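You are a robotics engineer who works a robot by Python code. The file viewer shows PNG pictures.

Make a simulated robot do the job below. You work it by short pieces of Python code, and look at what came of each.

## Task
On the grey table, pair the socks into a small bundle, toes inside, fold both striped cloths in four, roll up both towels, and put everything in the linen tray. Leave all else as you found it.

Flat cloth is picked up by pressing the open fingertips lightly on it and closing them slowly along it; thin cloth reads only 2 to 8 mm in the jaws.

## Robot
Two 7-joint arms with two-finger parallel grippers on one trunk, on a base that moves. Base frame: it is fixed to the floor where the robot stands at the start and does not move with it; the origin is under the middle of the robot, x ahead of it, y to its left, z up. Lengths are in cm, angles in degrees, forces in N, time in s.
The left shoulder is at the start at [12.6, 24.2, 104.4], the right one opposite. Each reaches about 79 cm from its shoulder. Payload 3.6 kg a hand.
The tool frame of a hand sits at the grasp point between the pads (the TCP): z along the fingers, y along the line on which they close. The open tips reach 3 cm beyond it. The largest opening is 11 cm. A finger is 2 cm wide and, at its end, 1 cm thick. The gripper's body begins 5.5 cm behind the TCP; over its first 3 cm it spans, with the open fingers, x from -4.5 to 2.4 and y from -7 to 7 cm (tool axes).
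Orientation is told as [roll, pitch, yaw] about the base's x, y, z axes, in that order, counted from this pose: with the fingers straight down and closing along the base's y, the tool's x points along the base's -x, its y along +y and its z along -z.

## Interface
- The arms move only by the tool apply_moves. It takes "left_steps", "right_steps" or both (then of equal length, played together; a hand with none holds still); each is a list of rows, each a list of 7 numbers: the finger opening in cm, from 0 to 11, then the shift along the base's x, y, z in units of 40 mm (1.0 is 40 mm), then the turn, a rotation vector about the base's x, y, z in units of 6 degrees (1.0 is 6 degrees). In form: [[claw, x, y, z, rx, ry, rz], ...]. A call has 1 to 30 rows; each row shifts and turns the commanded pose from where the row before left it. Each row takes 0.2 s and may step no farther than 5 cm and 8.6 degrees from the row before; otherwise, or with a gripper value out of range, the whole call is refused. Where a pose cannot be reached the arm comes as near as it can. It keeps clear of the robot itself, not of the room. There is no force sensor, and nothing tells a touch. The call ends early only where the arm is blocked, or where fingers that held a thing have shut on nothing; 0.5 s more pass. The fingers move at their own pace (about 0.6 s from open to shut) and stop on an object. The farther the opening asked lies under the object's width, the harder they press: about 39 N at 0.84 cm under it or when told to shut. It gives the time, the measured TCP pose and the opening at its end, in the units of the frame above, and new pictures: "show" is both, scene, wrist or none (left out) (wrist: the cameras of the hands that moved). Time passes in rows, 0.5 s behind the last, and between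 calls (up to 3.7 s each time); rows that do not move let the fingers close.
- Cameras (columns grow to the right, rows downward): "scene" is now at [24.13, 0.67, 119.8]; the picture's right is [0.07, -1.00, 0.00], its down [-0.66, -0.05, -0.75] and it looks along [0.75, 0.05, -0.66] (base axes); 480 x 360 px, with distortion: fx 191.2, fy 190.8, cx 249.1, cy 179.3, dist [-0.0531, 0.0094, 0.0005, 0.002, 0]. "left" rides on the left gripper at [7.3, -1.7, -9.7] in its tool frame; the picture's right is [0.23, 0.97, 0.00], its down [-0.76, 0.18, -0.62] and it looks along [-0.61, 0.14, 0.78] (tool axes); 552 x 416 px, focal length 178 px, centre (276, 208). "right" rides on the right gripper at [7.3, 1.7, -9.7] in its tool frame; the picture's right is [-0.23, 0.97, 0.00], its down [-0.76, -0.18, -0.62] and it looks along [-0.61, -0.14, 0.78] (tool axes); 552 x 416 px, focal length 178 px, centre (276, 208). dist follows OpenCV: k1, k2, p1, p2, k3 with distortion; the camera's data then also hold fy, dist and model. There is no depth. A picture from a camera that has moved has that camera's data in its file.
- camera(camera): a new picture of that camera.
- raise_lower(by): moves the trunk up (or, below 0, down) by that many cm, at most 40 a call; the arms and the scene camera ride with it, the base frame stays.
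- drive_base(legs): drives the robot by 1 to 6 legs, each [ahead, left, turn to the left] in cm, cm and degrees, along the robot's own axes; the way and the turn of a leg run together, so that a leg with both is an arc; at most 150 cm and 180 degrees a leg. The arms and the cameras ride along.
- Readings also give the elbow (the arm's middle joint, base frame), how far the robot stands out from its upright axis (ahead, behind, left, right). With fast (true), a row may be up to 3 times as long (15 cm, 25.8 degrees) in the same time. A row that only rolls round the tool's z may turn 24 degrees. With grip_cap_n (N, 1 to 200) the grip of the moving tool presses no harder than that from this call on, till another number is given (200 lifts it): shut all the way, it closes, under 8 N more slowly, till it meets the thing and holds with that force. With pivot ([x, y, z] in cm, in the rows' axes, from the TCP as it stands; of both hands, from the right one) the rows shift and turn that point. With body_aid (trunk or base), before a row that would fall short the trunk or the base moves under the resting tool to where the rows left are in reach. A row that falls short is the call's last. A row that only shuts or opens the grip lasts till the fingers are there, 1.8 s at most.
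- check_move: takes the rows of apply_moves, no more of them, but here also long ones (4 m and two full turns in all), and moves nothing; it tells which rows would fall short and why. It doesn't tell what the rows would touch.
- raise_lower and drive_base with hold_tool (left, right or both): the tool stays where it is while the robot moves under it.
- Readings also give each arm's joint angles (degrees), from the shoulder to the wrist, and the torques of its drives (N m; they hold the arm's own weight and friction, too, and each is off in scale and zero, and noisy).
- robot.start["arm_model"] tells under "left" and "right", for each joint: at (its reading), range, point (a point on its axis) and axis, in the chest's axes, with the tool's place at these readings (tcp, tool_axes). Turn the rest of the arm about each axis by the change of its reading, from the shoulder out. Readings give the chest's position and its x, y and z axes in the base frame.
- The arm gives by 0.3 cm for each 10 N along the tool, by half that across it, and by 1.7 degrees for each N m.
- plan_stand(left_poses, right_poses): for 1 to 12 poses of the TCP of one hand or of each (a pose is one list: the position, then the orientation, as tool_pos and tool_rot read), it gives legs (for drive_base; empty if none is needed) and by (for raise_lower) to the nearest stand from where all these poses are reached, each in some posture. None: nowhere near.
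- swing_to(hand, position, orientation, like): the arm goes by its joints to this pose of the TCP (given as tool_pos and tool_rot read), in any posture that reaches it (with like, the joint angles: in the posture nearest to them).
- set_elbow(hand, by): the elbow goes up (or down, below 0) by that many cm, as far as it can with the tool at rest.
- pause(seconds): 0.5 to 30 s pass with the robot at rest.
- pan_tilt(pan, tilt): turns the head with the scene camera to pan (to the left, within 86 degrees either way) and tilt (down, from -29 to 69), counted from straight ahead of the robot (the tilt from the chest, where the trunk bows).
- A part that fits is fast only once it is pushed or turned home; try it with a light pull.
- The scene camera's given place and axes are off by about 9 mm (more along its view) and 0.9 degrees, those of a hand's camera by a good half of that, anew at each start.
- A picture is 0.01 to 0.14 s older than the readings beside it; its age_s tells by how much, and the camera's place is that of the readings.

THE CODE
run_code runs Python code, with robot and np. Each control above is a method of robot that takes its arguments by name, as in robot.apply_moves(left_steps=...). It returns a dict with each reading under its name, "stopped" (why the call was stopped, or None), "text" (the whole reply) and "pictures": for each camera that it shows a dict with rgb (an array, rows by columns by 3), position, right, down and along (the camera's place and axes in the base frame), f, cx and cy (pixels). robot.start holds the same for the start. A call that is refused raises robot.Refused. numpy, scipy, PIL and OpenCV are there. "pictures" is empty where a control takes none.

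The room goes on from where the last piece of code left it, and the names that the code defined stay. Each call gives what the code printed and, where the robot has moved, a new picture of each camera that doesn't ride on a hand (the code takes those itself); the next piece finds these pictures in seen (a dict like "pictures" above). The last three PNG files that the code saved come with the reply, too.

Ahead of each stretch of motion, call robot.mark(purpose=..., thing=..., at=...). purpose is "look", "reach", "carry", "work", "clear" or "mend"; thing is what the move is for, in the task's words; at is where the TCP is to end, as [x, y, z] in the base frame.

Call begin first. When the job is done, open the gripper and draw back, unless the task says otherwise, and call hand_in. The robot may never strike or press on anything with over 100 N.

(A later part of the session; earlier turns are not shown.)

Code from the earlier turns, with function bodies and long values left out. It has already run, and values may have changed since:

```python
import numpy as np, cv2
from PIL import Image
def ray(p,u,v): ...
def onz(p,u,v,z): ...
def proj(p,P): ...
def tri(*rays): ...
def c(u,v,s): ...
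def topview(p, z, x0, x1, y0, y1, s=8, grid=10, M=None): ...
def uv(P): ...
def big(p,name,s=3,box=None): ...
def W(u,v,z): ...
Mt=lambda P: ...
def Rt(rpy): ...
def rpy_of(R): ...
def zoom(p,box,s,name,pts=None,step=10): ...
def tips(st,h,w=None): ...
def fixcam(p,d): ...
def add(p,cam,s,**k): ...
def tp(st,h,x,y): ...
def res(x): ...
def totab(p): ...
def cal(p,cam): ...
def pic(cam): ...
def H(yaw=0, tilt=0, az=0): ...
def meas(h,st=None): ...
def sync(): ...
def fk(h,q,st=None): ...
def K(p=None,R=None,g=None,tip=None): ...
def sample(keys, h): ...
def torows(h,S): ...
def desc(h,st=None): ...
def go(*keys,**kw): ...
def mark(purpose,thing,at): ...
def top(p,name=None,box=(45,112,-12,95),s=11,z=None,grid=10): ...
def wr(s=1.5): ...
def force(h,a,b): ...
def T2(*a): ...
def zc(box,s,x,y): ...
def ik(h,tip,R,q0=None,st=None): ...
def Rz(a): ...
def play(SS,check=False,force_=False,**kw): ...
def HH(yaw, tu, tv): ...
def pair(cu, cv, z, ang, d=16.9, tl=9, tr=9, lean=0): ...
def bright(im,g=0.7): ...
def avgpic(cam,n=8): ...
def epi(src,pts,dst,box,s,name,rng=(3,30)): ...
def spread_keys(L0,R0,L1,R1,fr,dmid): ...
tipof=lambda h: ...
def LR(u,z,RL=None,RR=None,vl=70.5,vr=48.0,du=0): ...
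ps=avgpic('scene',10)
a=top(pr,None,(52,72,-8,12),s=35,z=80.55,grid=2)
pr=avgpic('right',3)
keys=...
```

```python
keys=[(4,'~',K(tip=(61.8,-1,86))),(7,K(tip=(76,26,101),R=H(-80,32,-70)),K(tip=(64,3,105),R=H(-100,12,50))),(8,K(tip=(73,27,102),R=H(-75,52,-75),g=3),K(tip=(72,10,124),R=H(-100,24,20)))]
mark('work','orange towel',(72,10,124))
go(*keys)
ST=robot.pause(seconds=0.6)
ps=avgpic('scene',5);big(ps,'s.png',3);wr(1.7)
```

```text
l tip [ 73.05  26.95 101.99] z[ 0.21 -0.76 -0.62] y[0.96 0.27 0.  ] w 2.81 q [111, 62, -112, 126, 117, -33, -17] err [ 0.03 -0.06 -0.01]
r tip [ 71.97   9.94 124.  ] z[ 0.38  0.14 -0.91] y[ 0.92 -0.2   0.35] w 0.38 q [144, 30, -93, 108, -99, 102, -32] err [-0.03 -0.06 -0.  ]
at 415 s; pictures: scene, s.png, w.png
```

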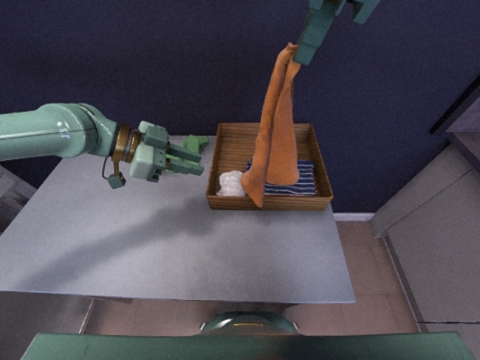

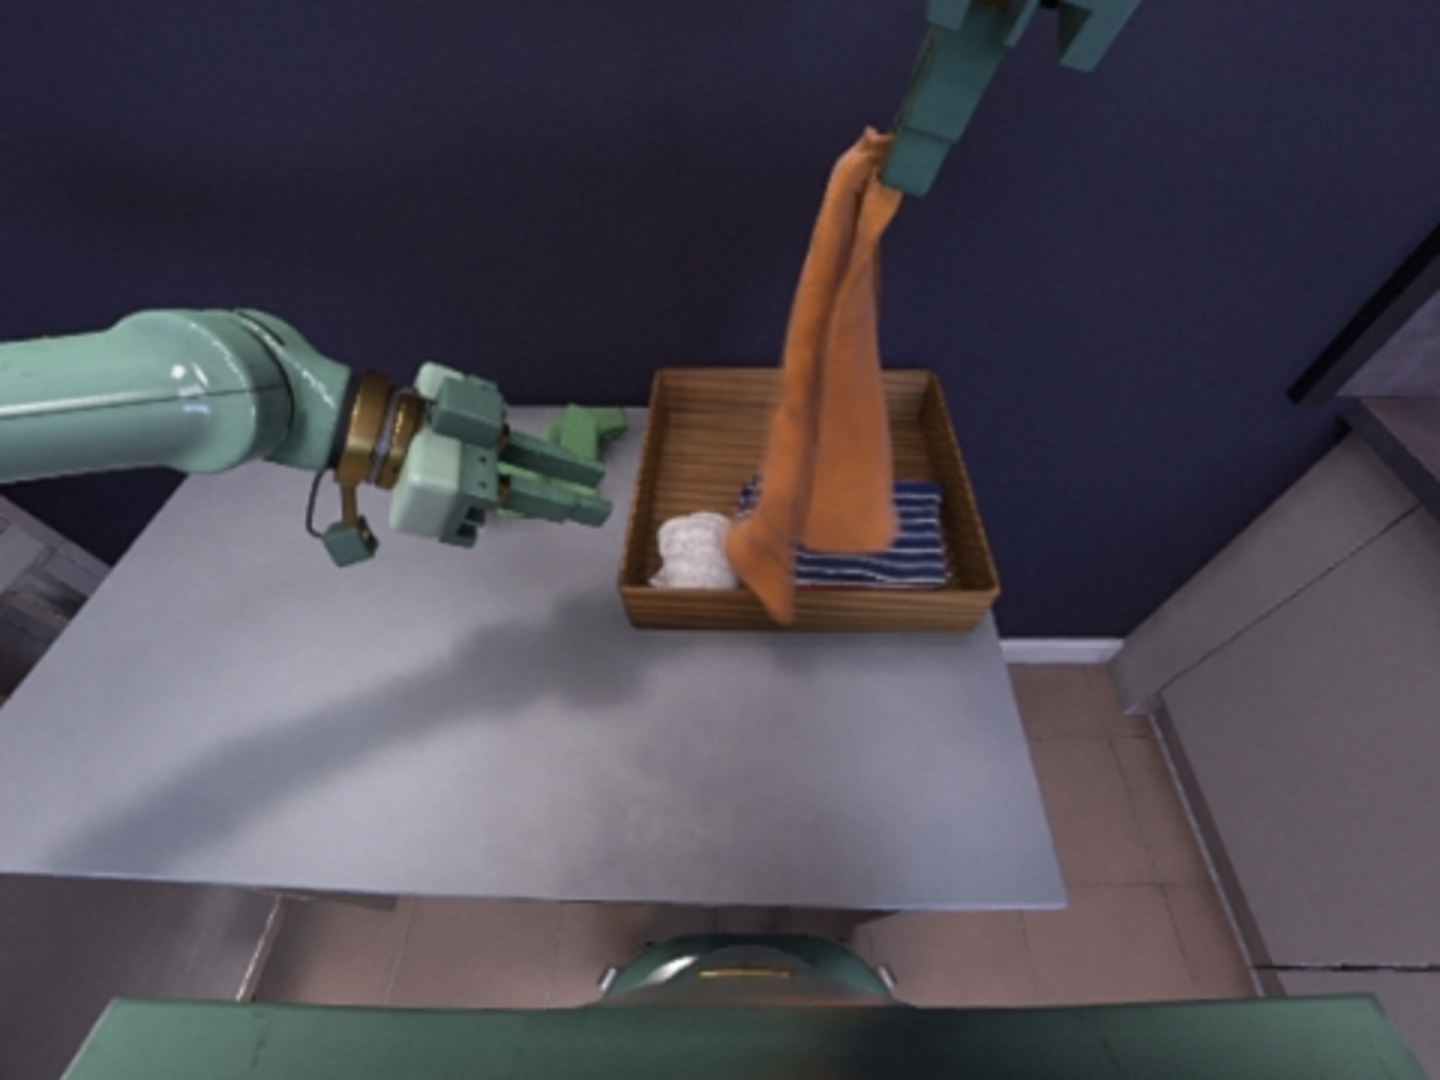

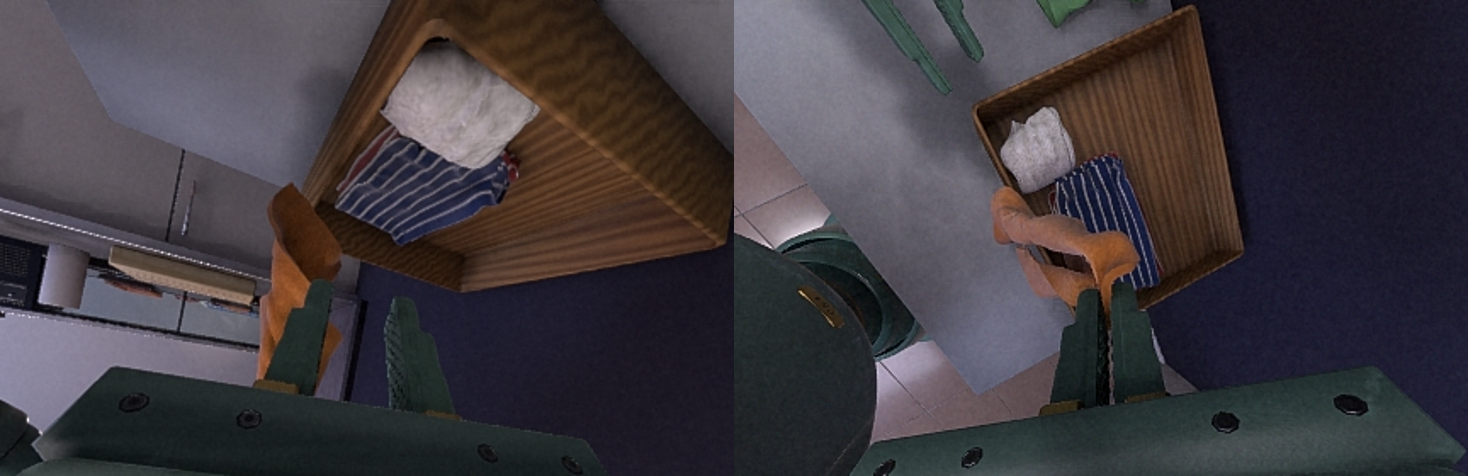

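```python
mark('carry','orange towel',(72,34,124))
ST=robot.drive_base(legs=[[0,24,0]]);ST=robot.pause(seconds=1.0);sync();print(tipof('left'),tipof('right'))
ps=avgpic('scene',8);pl=avgpic('left',3);pr=avgpic('right',3)
Image.fromarray(np.hstack([bright(zoom(ps,(220,20,340,230),5,None)),bright(zoom(pl,(180,70,320,280),5,None))])).save('a.png')
Image.fromarray(bright(zoom(pr,(190,90,330,210),8,None))).save('b.png')
```

```text
[ 72.91500779  50.81486238 101.99891775] [ 71.84005238  33.83091966 124.01745025]
at 420 s; pictures: scene, a.png, b.png
```

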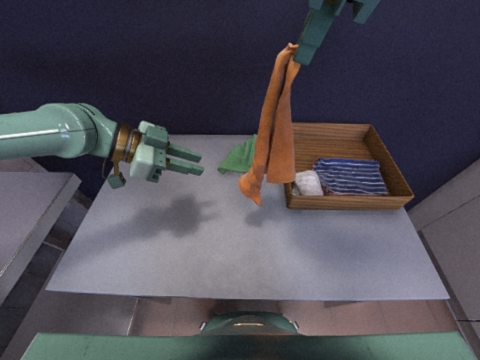

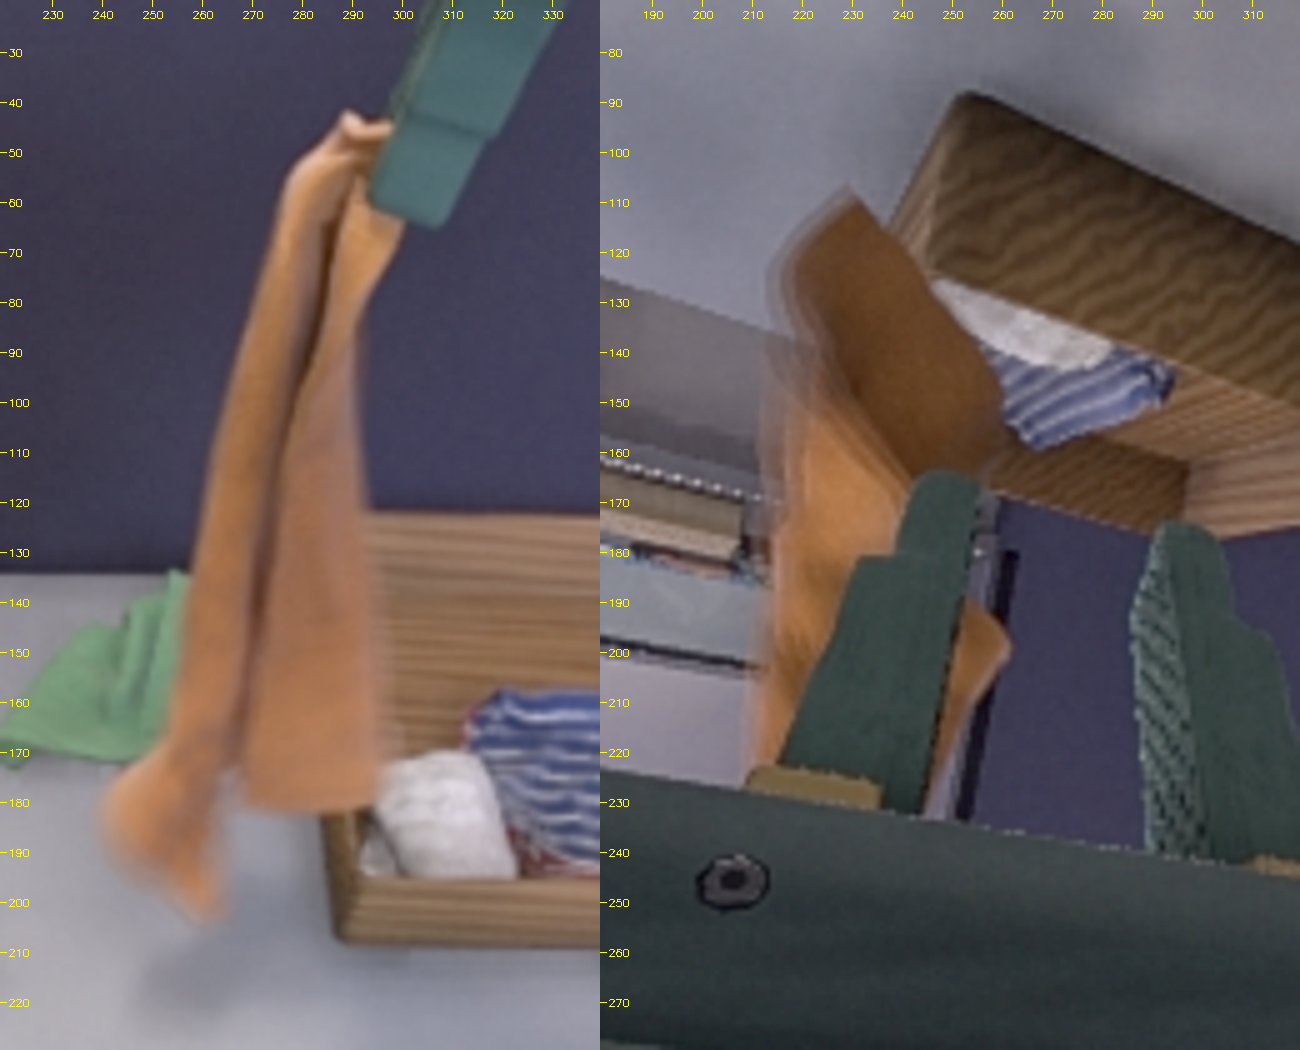

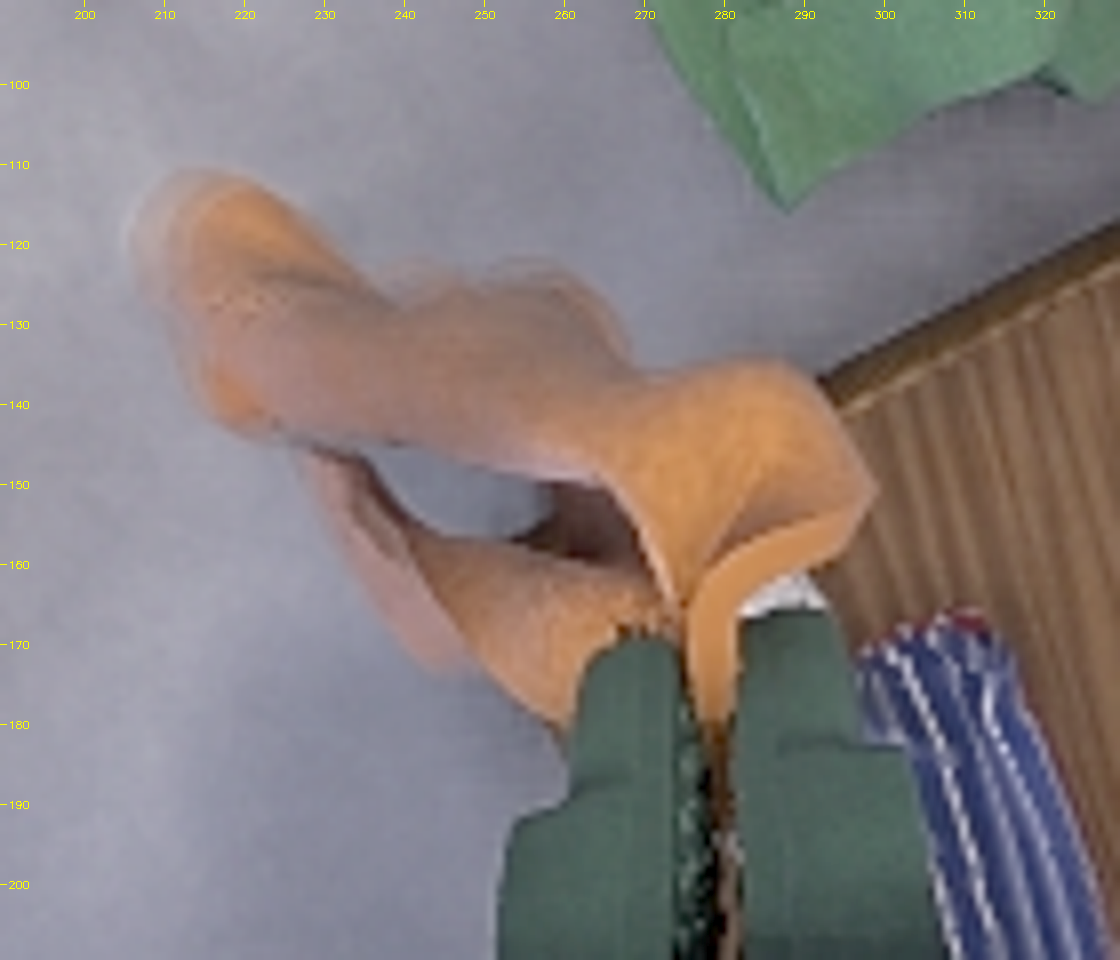

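```python
ST=robot.pause(seconds=2.0)
ps=avgpic('scene',2);pl=pic('left');pr=pic('right')
Image.fromarray(np.hstack([bright(zoom(ps,(220,20,340,230),5,None)),bright(zoom(pl,(180,70,320,280),5,None))])).save('a.png')
Image.fromarray(bright(zoom(pr,(190,90,330,210),8,None))).save('b.png')
big(pl,'c.png',2)
```

```text
at 426 s; pictures: scene, a.png, b.png, c.png
```

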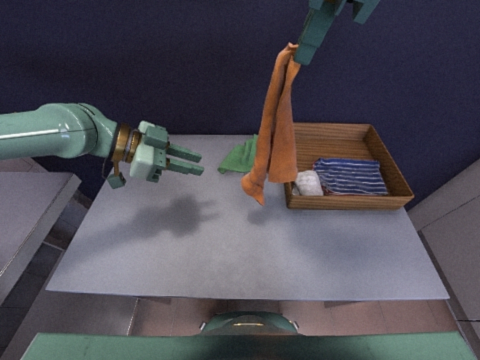

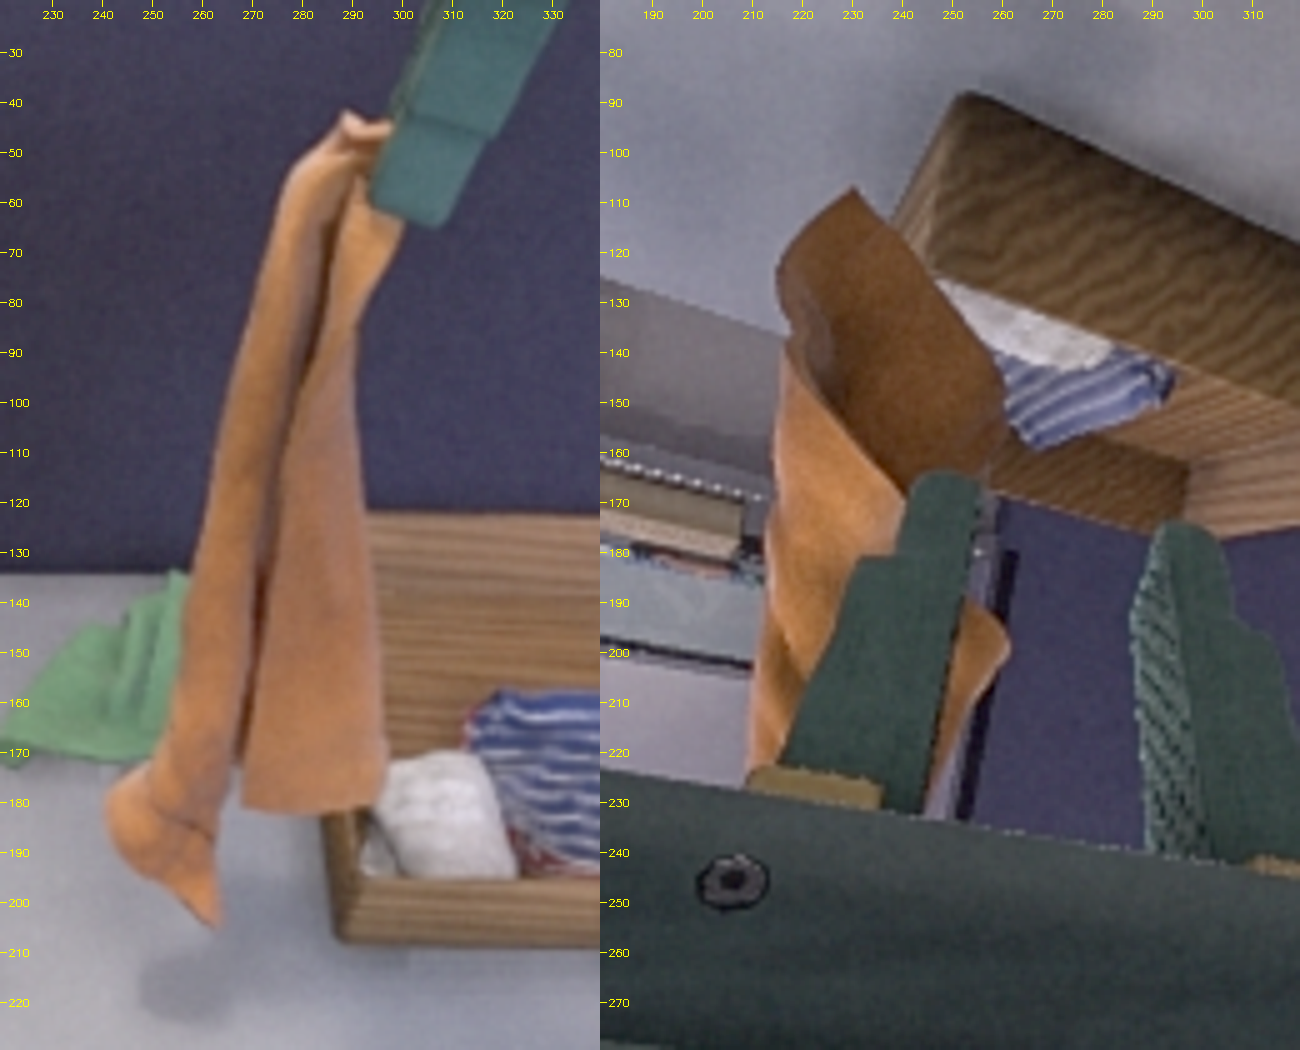

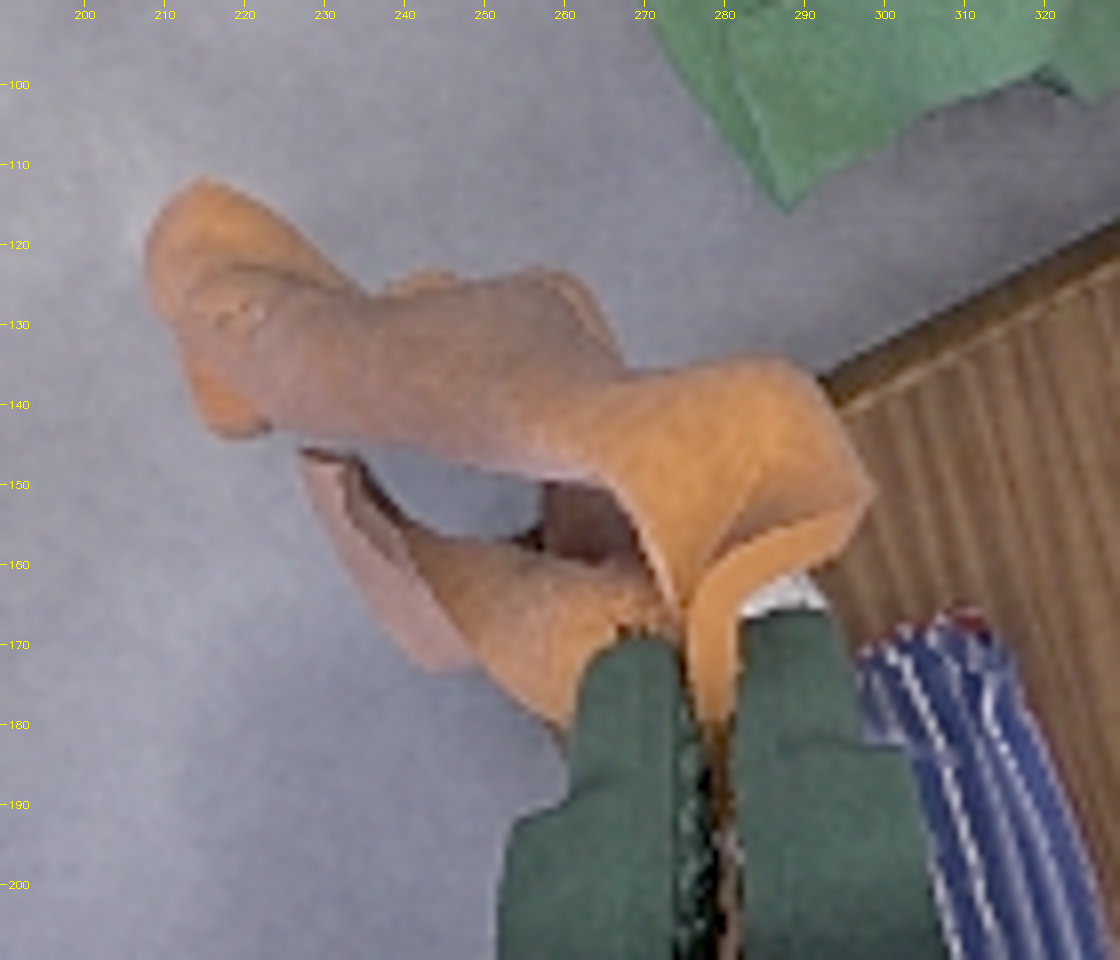

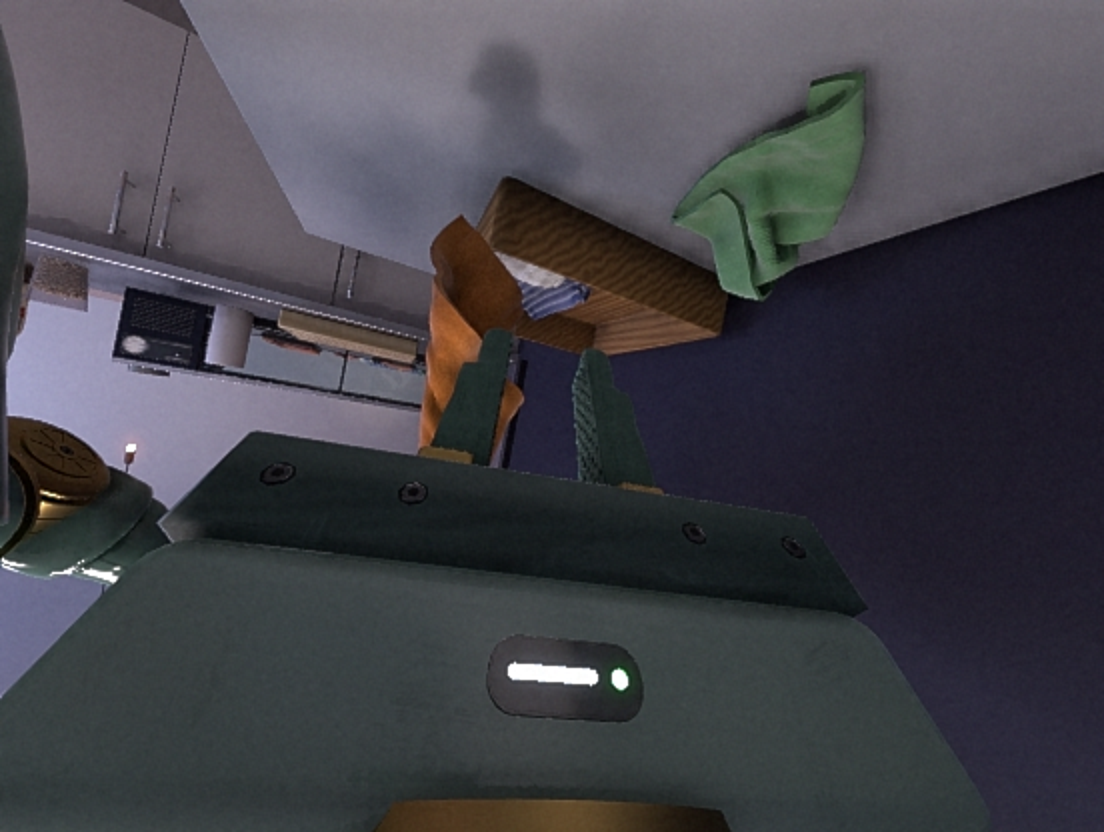

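```python
C=tipof('right')
for n,a in [('D',(('scene',267.5,181),('right',227,145.5))),('Dmid',(('scene',294,181),('right',243,173))),('E',(('scene',263.5,205),('left',230,107))),('E2',(('scene',263.5,205),('right',223,143))),('bulge',(('scene',241,180),('right',215,112))),('F?',(('left',261,198),('right',257,123))),('F??',(('left',261,198),('right',244,123)))]:
    X,e=T2(*a);print(n,X,e,np.linalg.norm(X-C).round(1))
epi('left',[(261,198),(253,190),(260,148),(240,168)],'right',(190,90,330,210),8,'b.png',rng=(15,45))
```

```text
D [ 69.7  36.5 100.1] [0.09, 0.09] 24.2
Dmid [ 69.7  30.6 100. ] [0.07, 0.07] 24.3
E [69.6 36.6 90.4] [0.26, 0.26] 33.8
E2 [69.2 36.9 90.6] [0.16, 0.16] 33.7
bulge [70.8 42.3 99. ] [0.15, 0.15] 26.4
F? [ 76.5  37.7 103. ] [0.19, 0.19] 21.9
F?? [ 75.2  39.  103. ] [1.02, 1.02] 21.9
at 426 s; pictures: b.png
```

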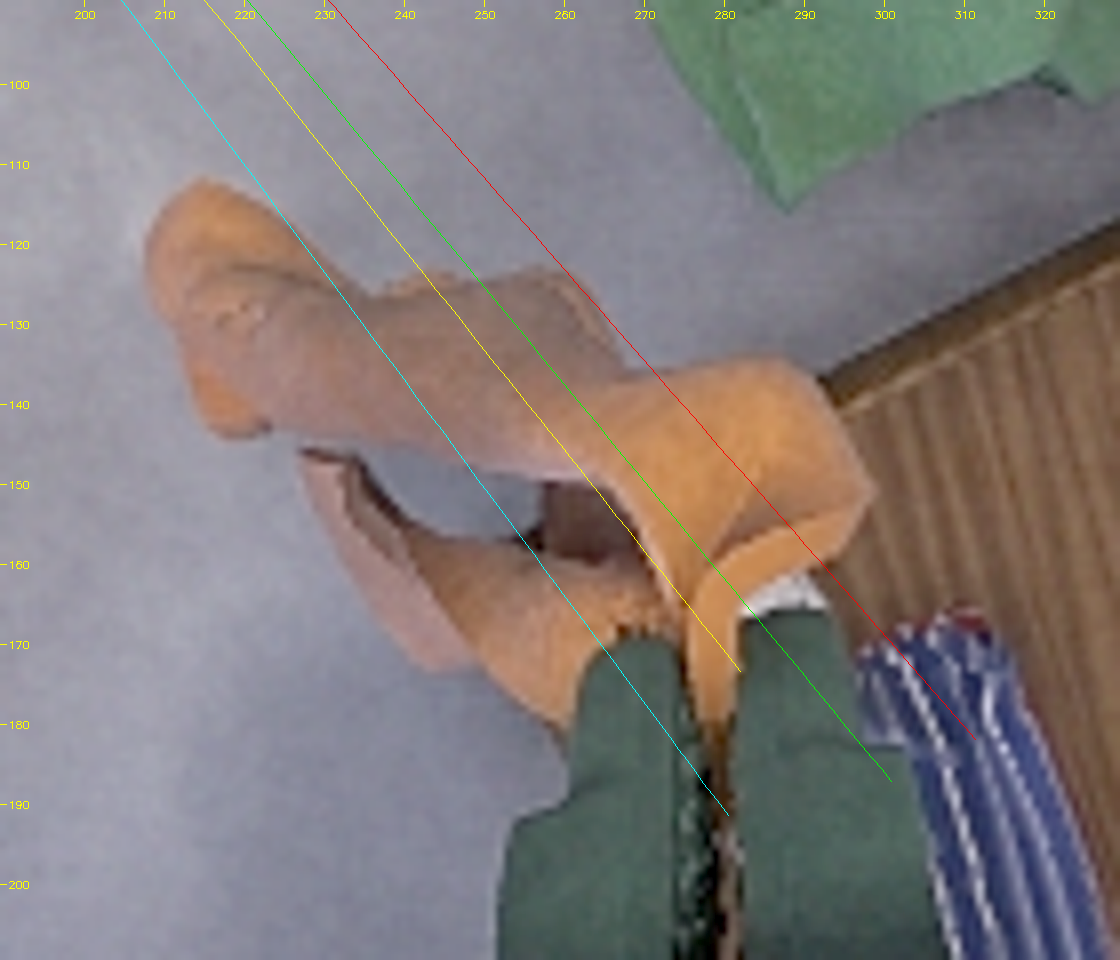

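```python
keys=[(14,K(tip=(72,51,97.5),R=H(-100,56,-100),g=3),K(tip=(74,37,113.6),R=H(0,20,20)))]
go(*keys,check=True)
mark('reach','orange towel',(72,51,97.5))
go(*keys);ST=robot.pause(seconds=1.0)
ps=avgpic('scene',3);pl=pic('left');pr=pic('right')
Image.fromarray(np.hstack([bright(zoom(ps,(190,70,310,230),6,None)),bright(zoom(pl,(200,70,340,230),6,None))])).save('a.png')
Image.fromarray(bright(zoom(pr,(200,80,340,210),7,None))).save('b.png')
```

```text
rows 14 max step 1.0 cm 7.2 deg every row is in reach
l tip [71.98 50.98 97.55] z[-0.15 -0.82 -0.56] y[ 0.98 -0.17 -0.  ] w 2.81 q [91, 56, -97, 107, 152, -58, -59] err [-0.02 -0.02  0.05]
r tip [ 73.91  36.99 113.68] z[ 0.32  0.12 -0.94] y[-0.02  0.99  0.12] w 0.32 q [135, 24, -101, 111, -101, 89, -121] err [-0.08 -0.01  0.08]
at 431 s; pictures: scene, a.png, b.png
```

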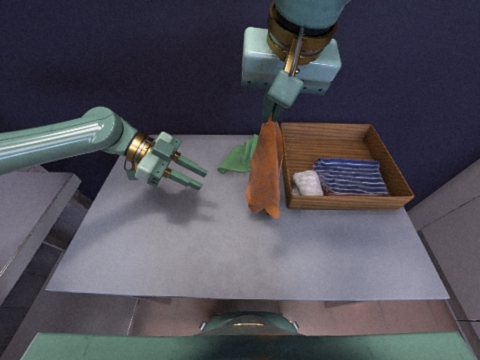

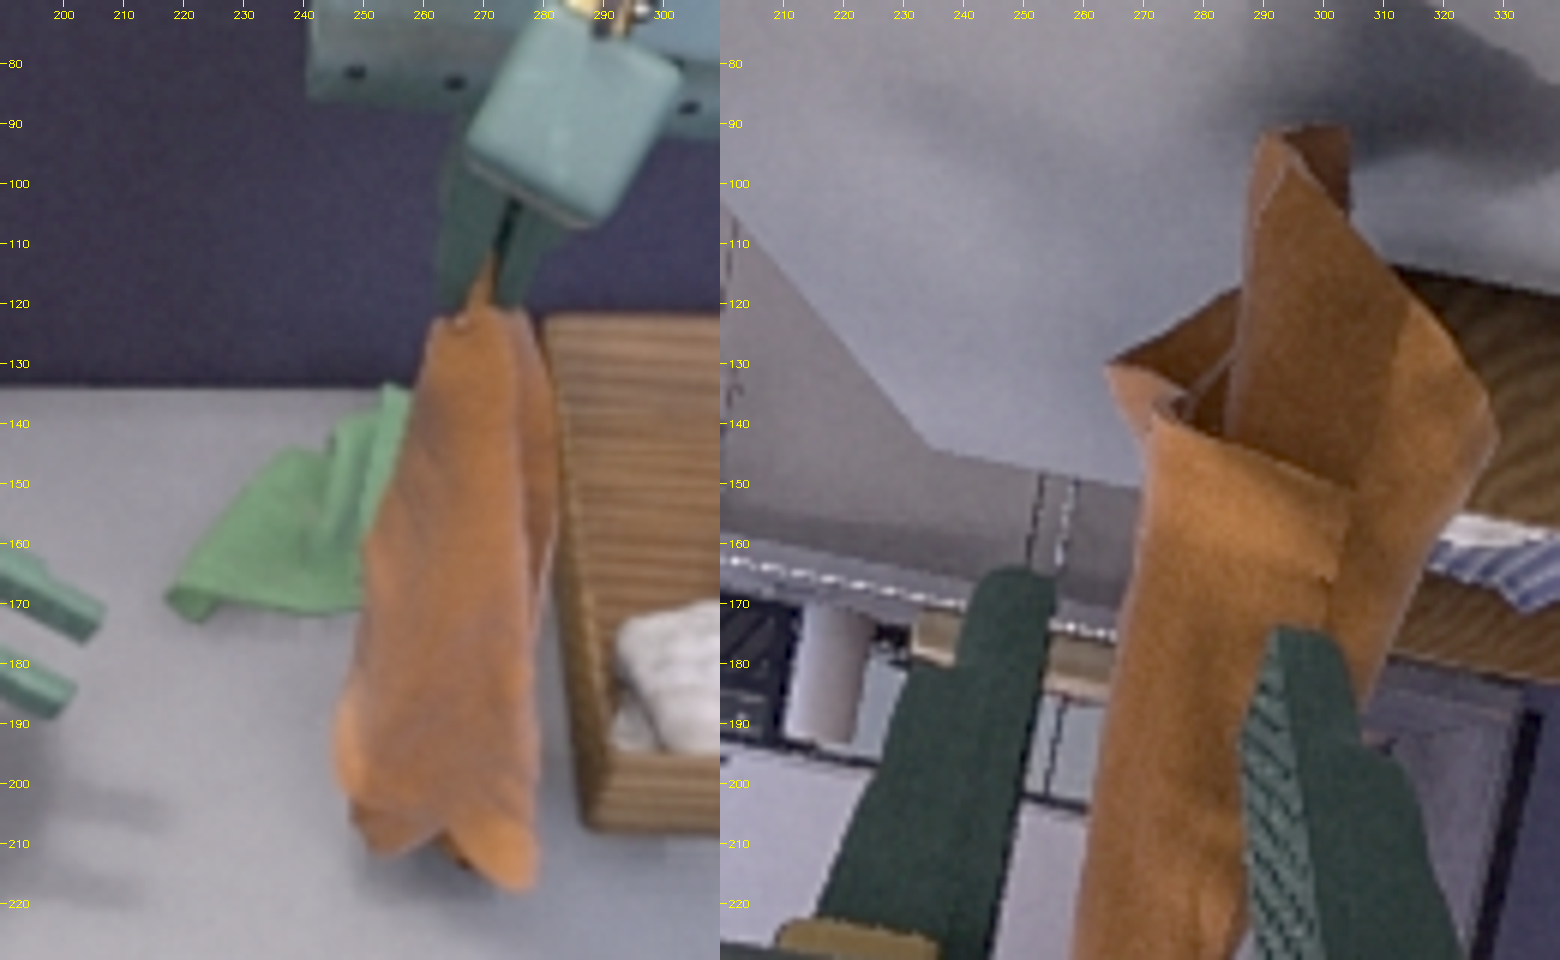

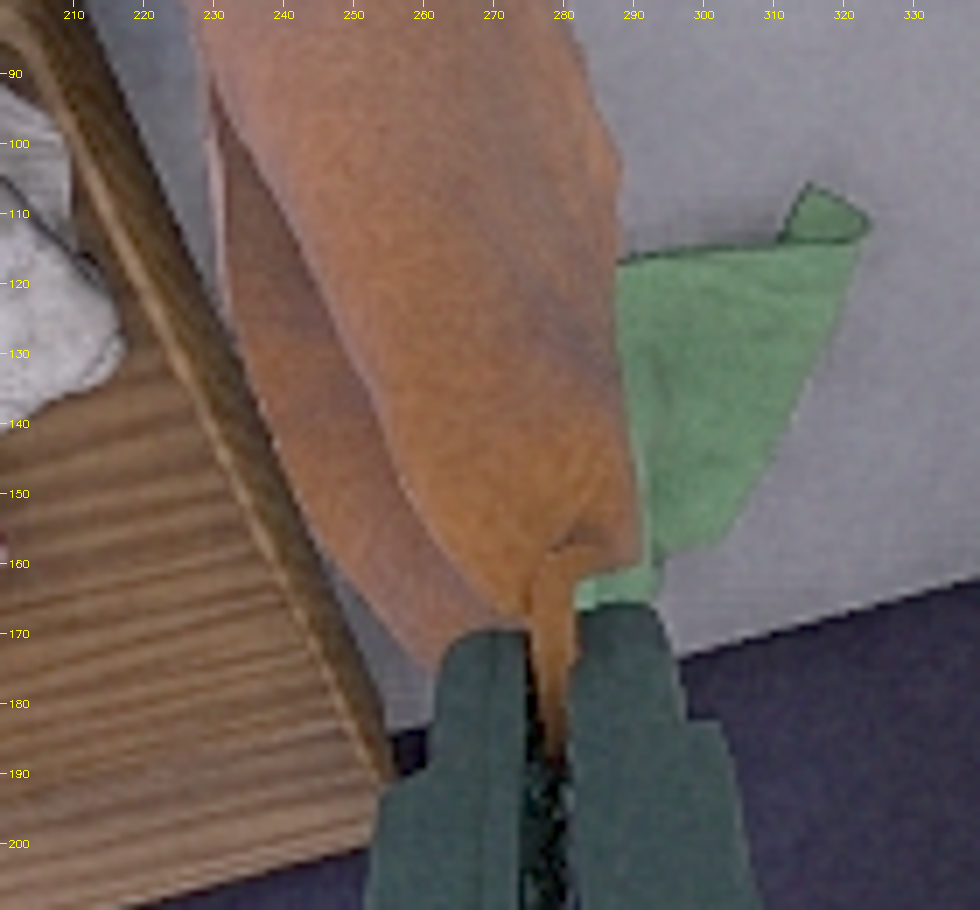

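```python
ps=avgpic('scene',10);pl=pic('left');pr=pic('right')
pts=[(305,151),(290,146),(272,140),(264,131),(301,166),(293,195),(328,141)]
epi('left',pts,'scene',(230,150,300,230),11,'a.png',rng=(15,40))
epi('left',pts,'right',(220,20,320,140),8,'b.png',rng=(15,40))
Image.fromarray(bright(zoom(pl,(250,110,340,240),8,None))).save('c.png')
```

```text
at 431 s; pictures: a.png, b.png, c.png
```

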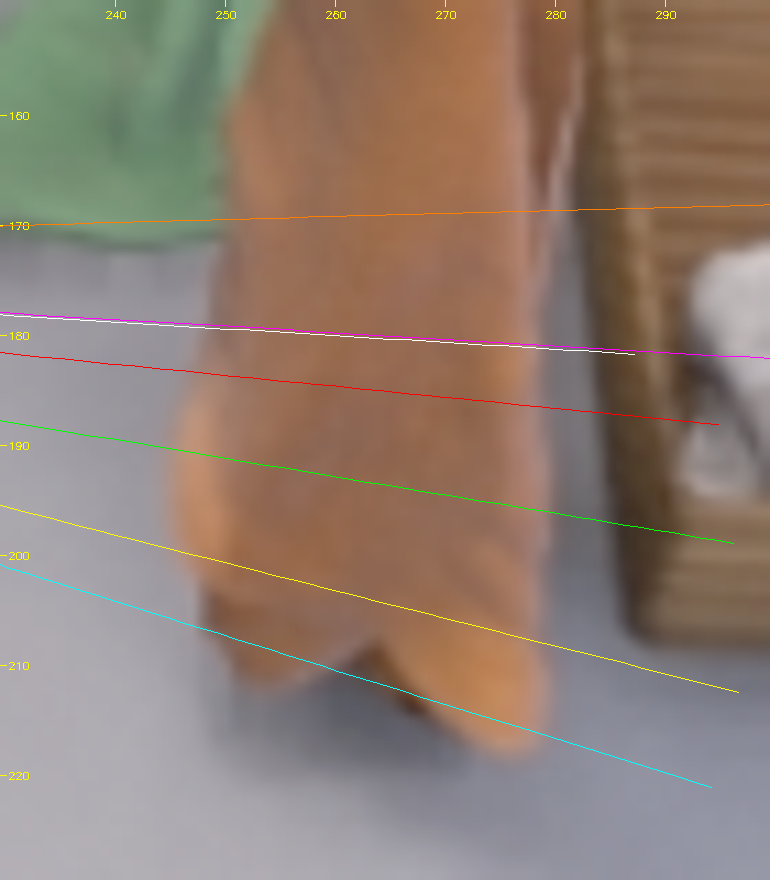

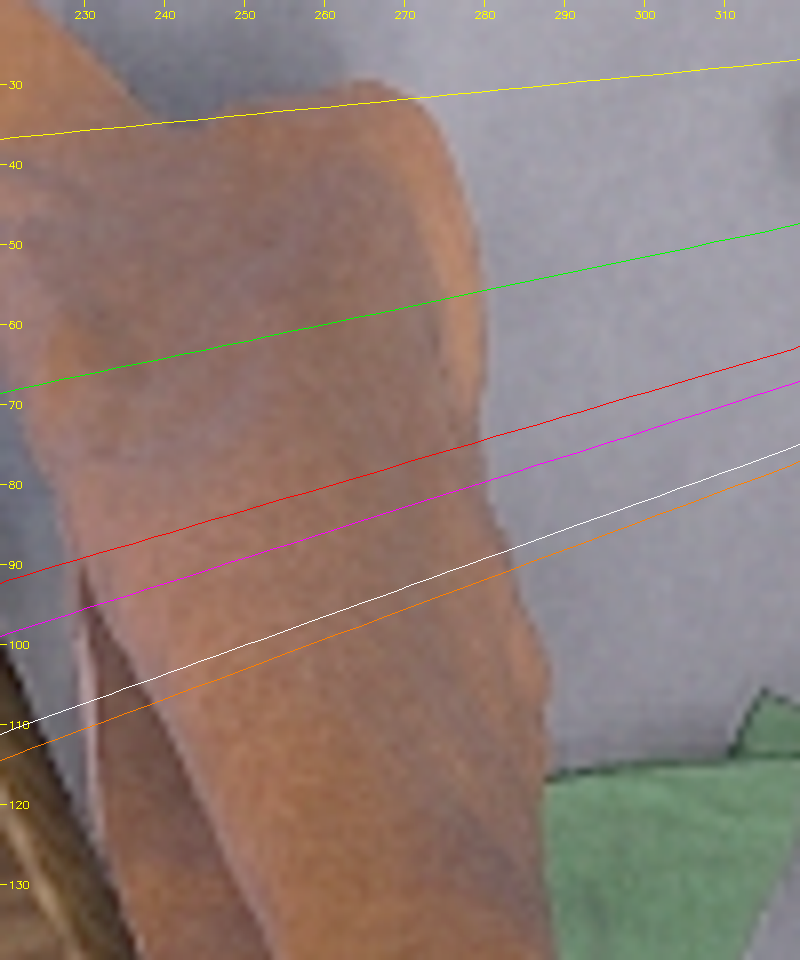

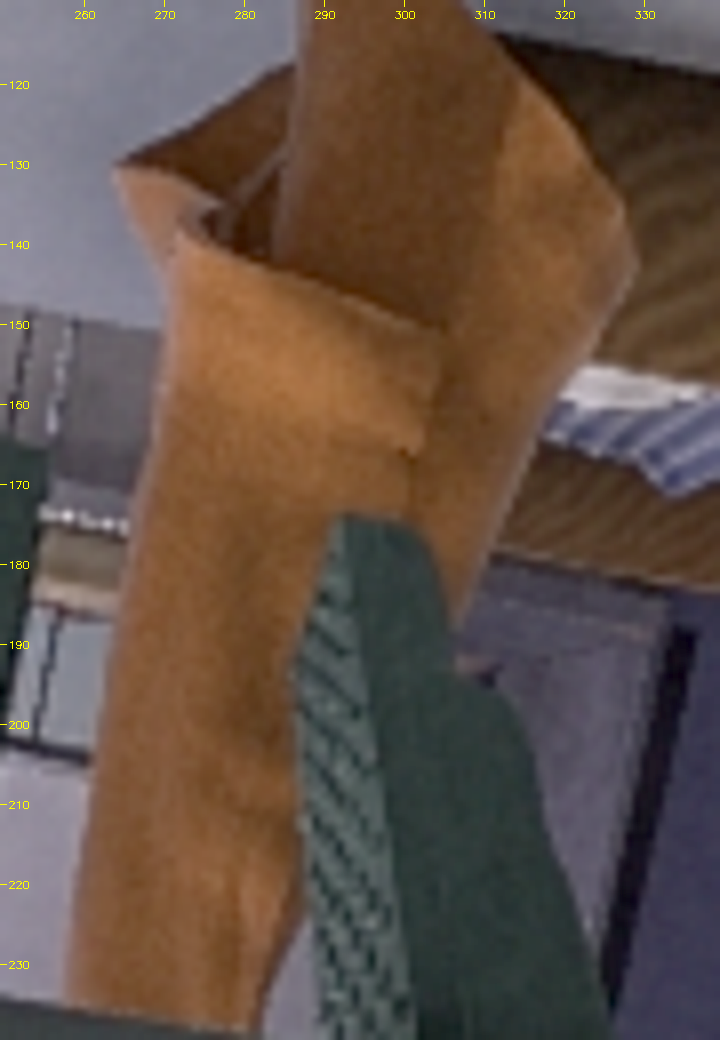

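```python
for n,a in [('F',(('left',305,151),('scene',248,184))),('F',(('left',305,151),('right',279,74))),('mid',(('left',290,146),('scene',245,190.5))),('mid',(('left',290,146),('right',280,56))),('bend',(('left',272,140),('scene',247,200))),('bend',(('left',272,140),('right',271,32))),('up',(('left',301,166),('scene',249,179))),('up',(('left',301,166),('right',280,80)))]:
    print(n,T2(*a))
for az in (-110,-120,-130,-140,-150):
    print(az,ik('left',(73,41,92.5),H(az,56,az)),ik('left',(73,41,92.5),H(az,45,az)))
```

```text
F (array([74.9, 40.6, 91.9]), [0.08, 0.08])
F (array([74.9, 40.8, 92. ]), [0.05, 0.05])
mid (array([72.8, 41.4, 91.9]), [0.02, 0.02])
mid (array([72.8, 41.4, 91.9]), [0.01, 0.01])
bend (array([70.2, 40.9, 91.4]), [0.01, 0.01])
bend (array([70.2, 40.8, 91.4]), [0.01, 0.01])
up (array([74.8, 40.4, 94.1]), [0.01, 0.01])
up (array([74.8, 40.6, 94.1]), [0.01, 0.01])
-110 (array([ 85.,  35., -97.,  92., 151., -59., -64.]), 0.0) (array([  94.,   33., -103.,   96.,  142.,  -57.,  -52.]), 0.0)
-120 (array([ 85.,  30., -96.,  83., 159., -73., -68.]), 0.0) (array([  92.,   29., -101.,   88.,  150.,  -69.,  -59.]), 0.0)
-130 (array([ 82.,  24., -91.,  73., 162., -90., -67.]), 0.0) (array([  92.,   24., -100.,   80.,  156.,  -81.,  -65.]), 0.0)
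-140 (array([  77.,   17.,  -79.,   63.,  162., -111.,  -61.]), 0.0) (array([  92.,   19., -100.,   72.,  162.,  -93.,  -69.]), 0.0)
-150 (array([  71.,    6.,  -60.,   52.,  162., -141.,  -47.]), 0.02) (array([  87.,   13.,  -92.,   64.,  162., -109.,  -67.]), 0.0)
at 431 s; pictures: none, as the robot has not moved
```

```python
keys=[(5,K(tip=(72.5,52,97.5),R=H(-112,52,-112)),K(tip=(72,39,115.3),R=H(28,19,28))),(5,K(tip=(71.5,50,98),R=H(-124,48,-124)),K(tip=(70,41,113.6),R=H(55,18,36)))]
go(*keys,check=True)
mark('reach','orange towel',(71.5,50,98))
go(*keys);ST=robot.pause(seconds=1.0)
ps=avgpic('scene',6);pl=pic('left');pr=pic('right')
Image.fromarray(np.hstack([bright(zoom(ps,(180,100,300,260),6,None)),bright(zoom(pl,(200,70,340,230),6,None))])).save('a.png')
Image.fromarray(bright(zoom(pr,(200,10,360,210),5,None))).save('b.png')
```

```text
rows 10 max step 0.8 cm 5.5 deg every row is in reach
l tip [71.5  50.06 98.  ] z[-0.42 -0.62 -0.67] y[ 0.83 -0.56  0.  ] w 2.81 q [92, 43, -92, 94, 158, -87, -58] err [ 0.01  0.06 -0.01]
r tip [ 69.91  41.06 113.63] z[ 0.25  0.18 -0.95] y[-0.8   0.58 -0.1 ] w 0.32 q [135, 20, -98, 113, -96, 86, -168] err [-0.1   0.06  0.03]
at 435 s; pictures: scene, a.png, b.png
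```

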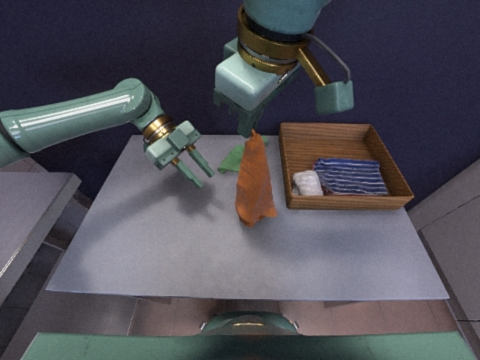

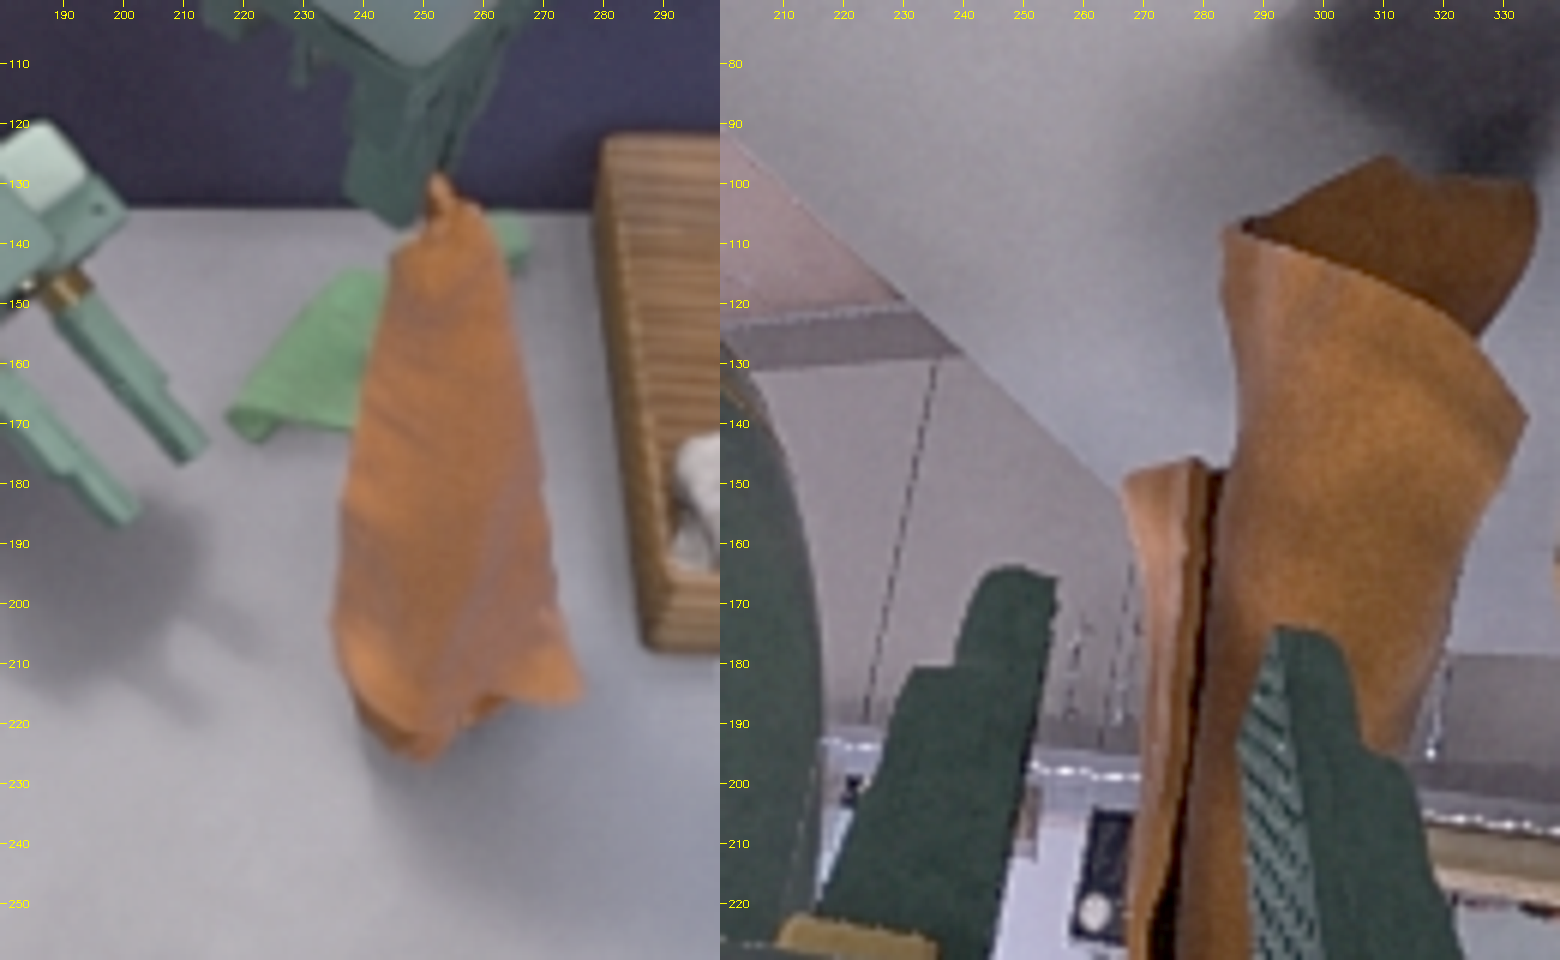

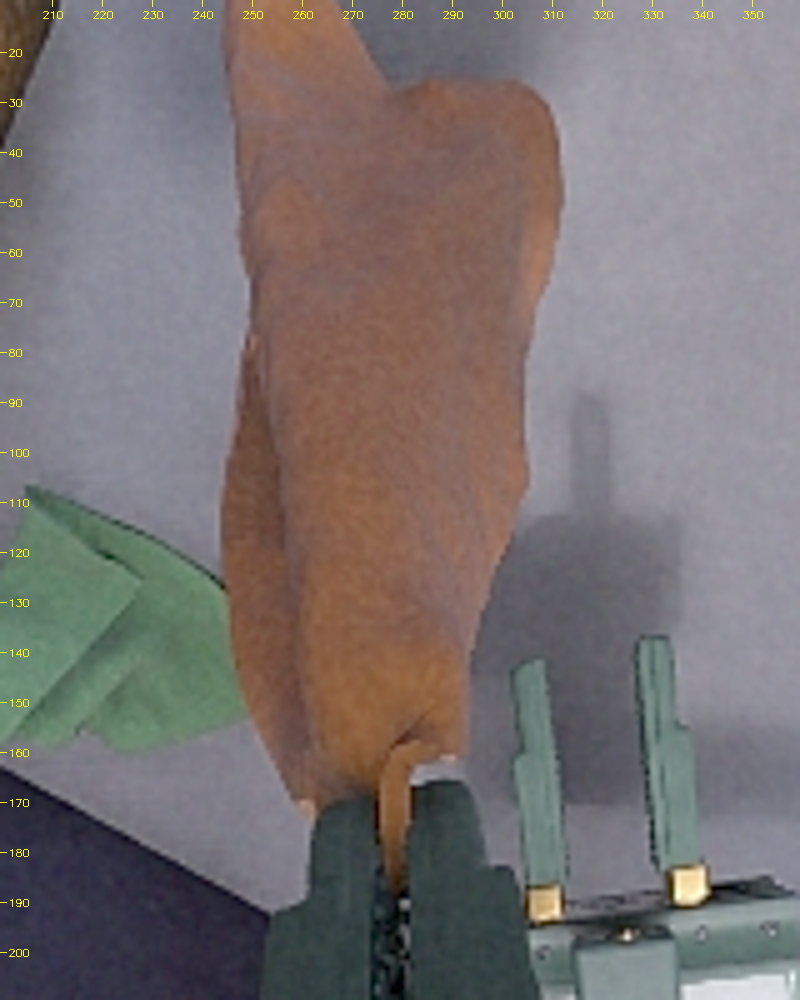

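```python
pts=[(279,146),(267,149),(278,165),(276,195),(284,108),(310,117),(334,139)]
epi('left',pts,'scene',(220,160,290,240),11,'a.png',rng=(12,35))
epi('left',pts,'right',(230,0,330,130),7,'b.png',rng=(12,35))
```

```text
at 435 s; pictures: a.png, b.png
```

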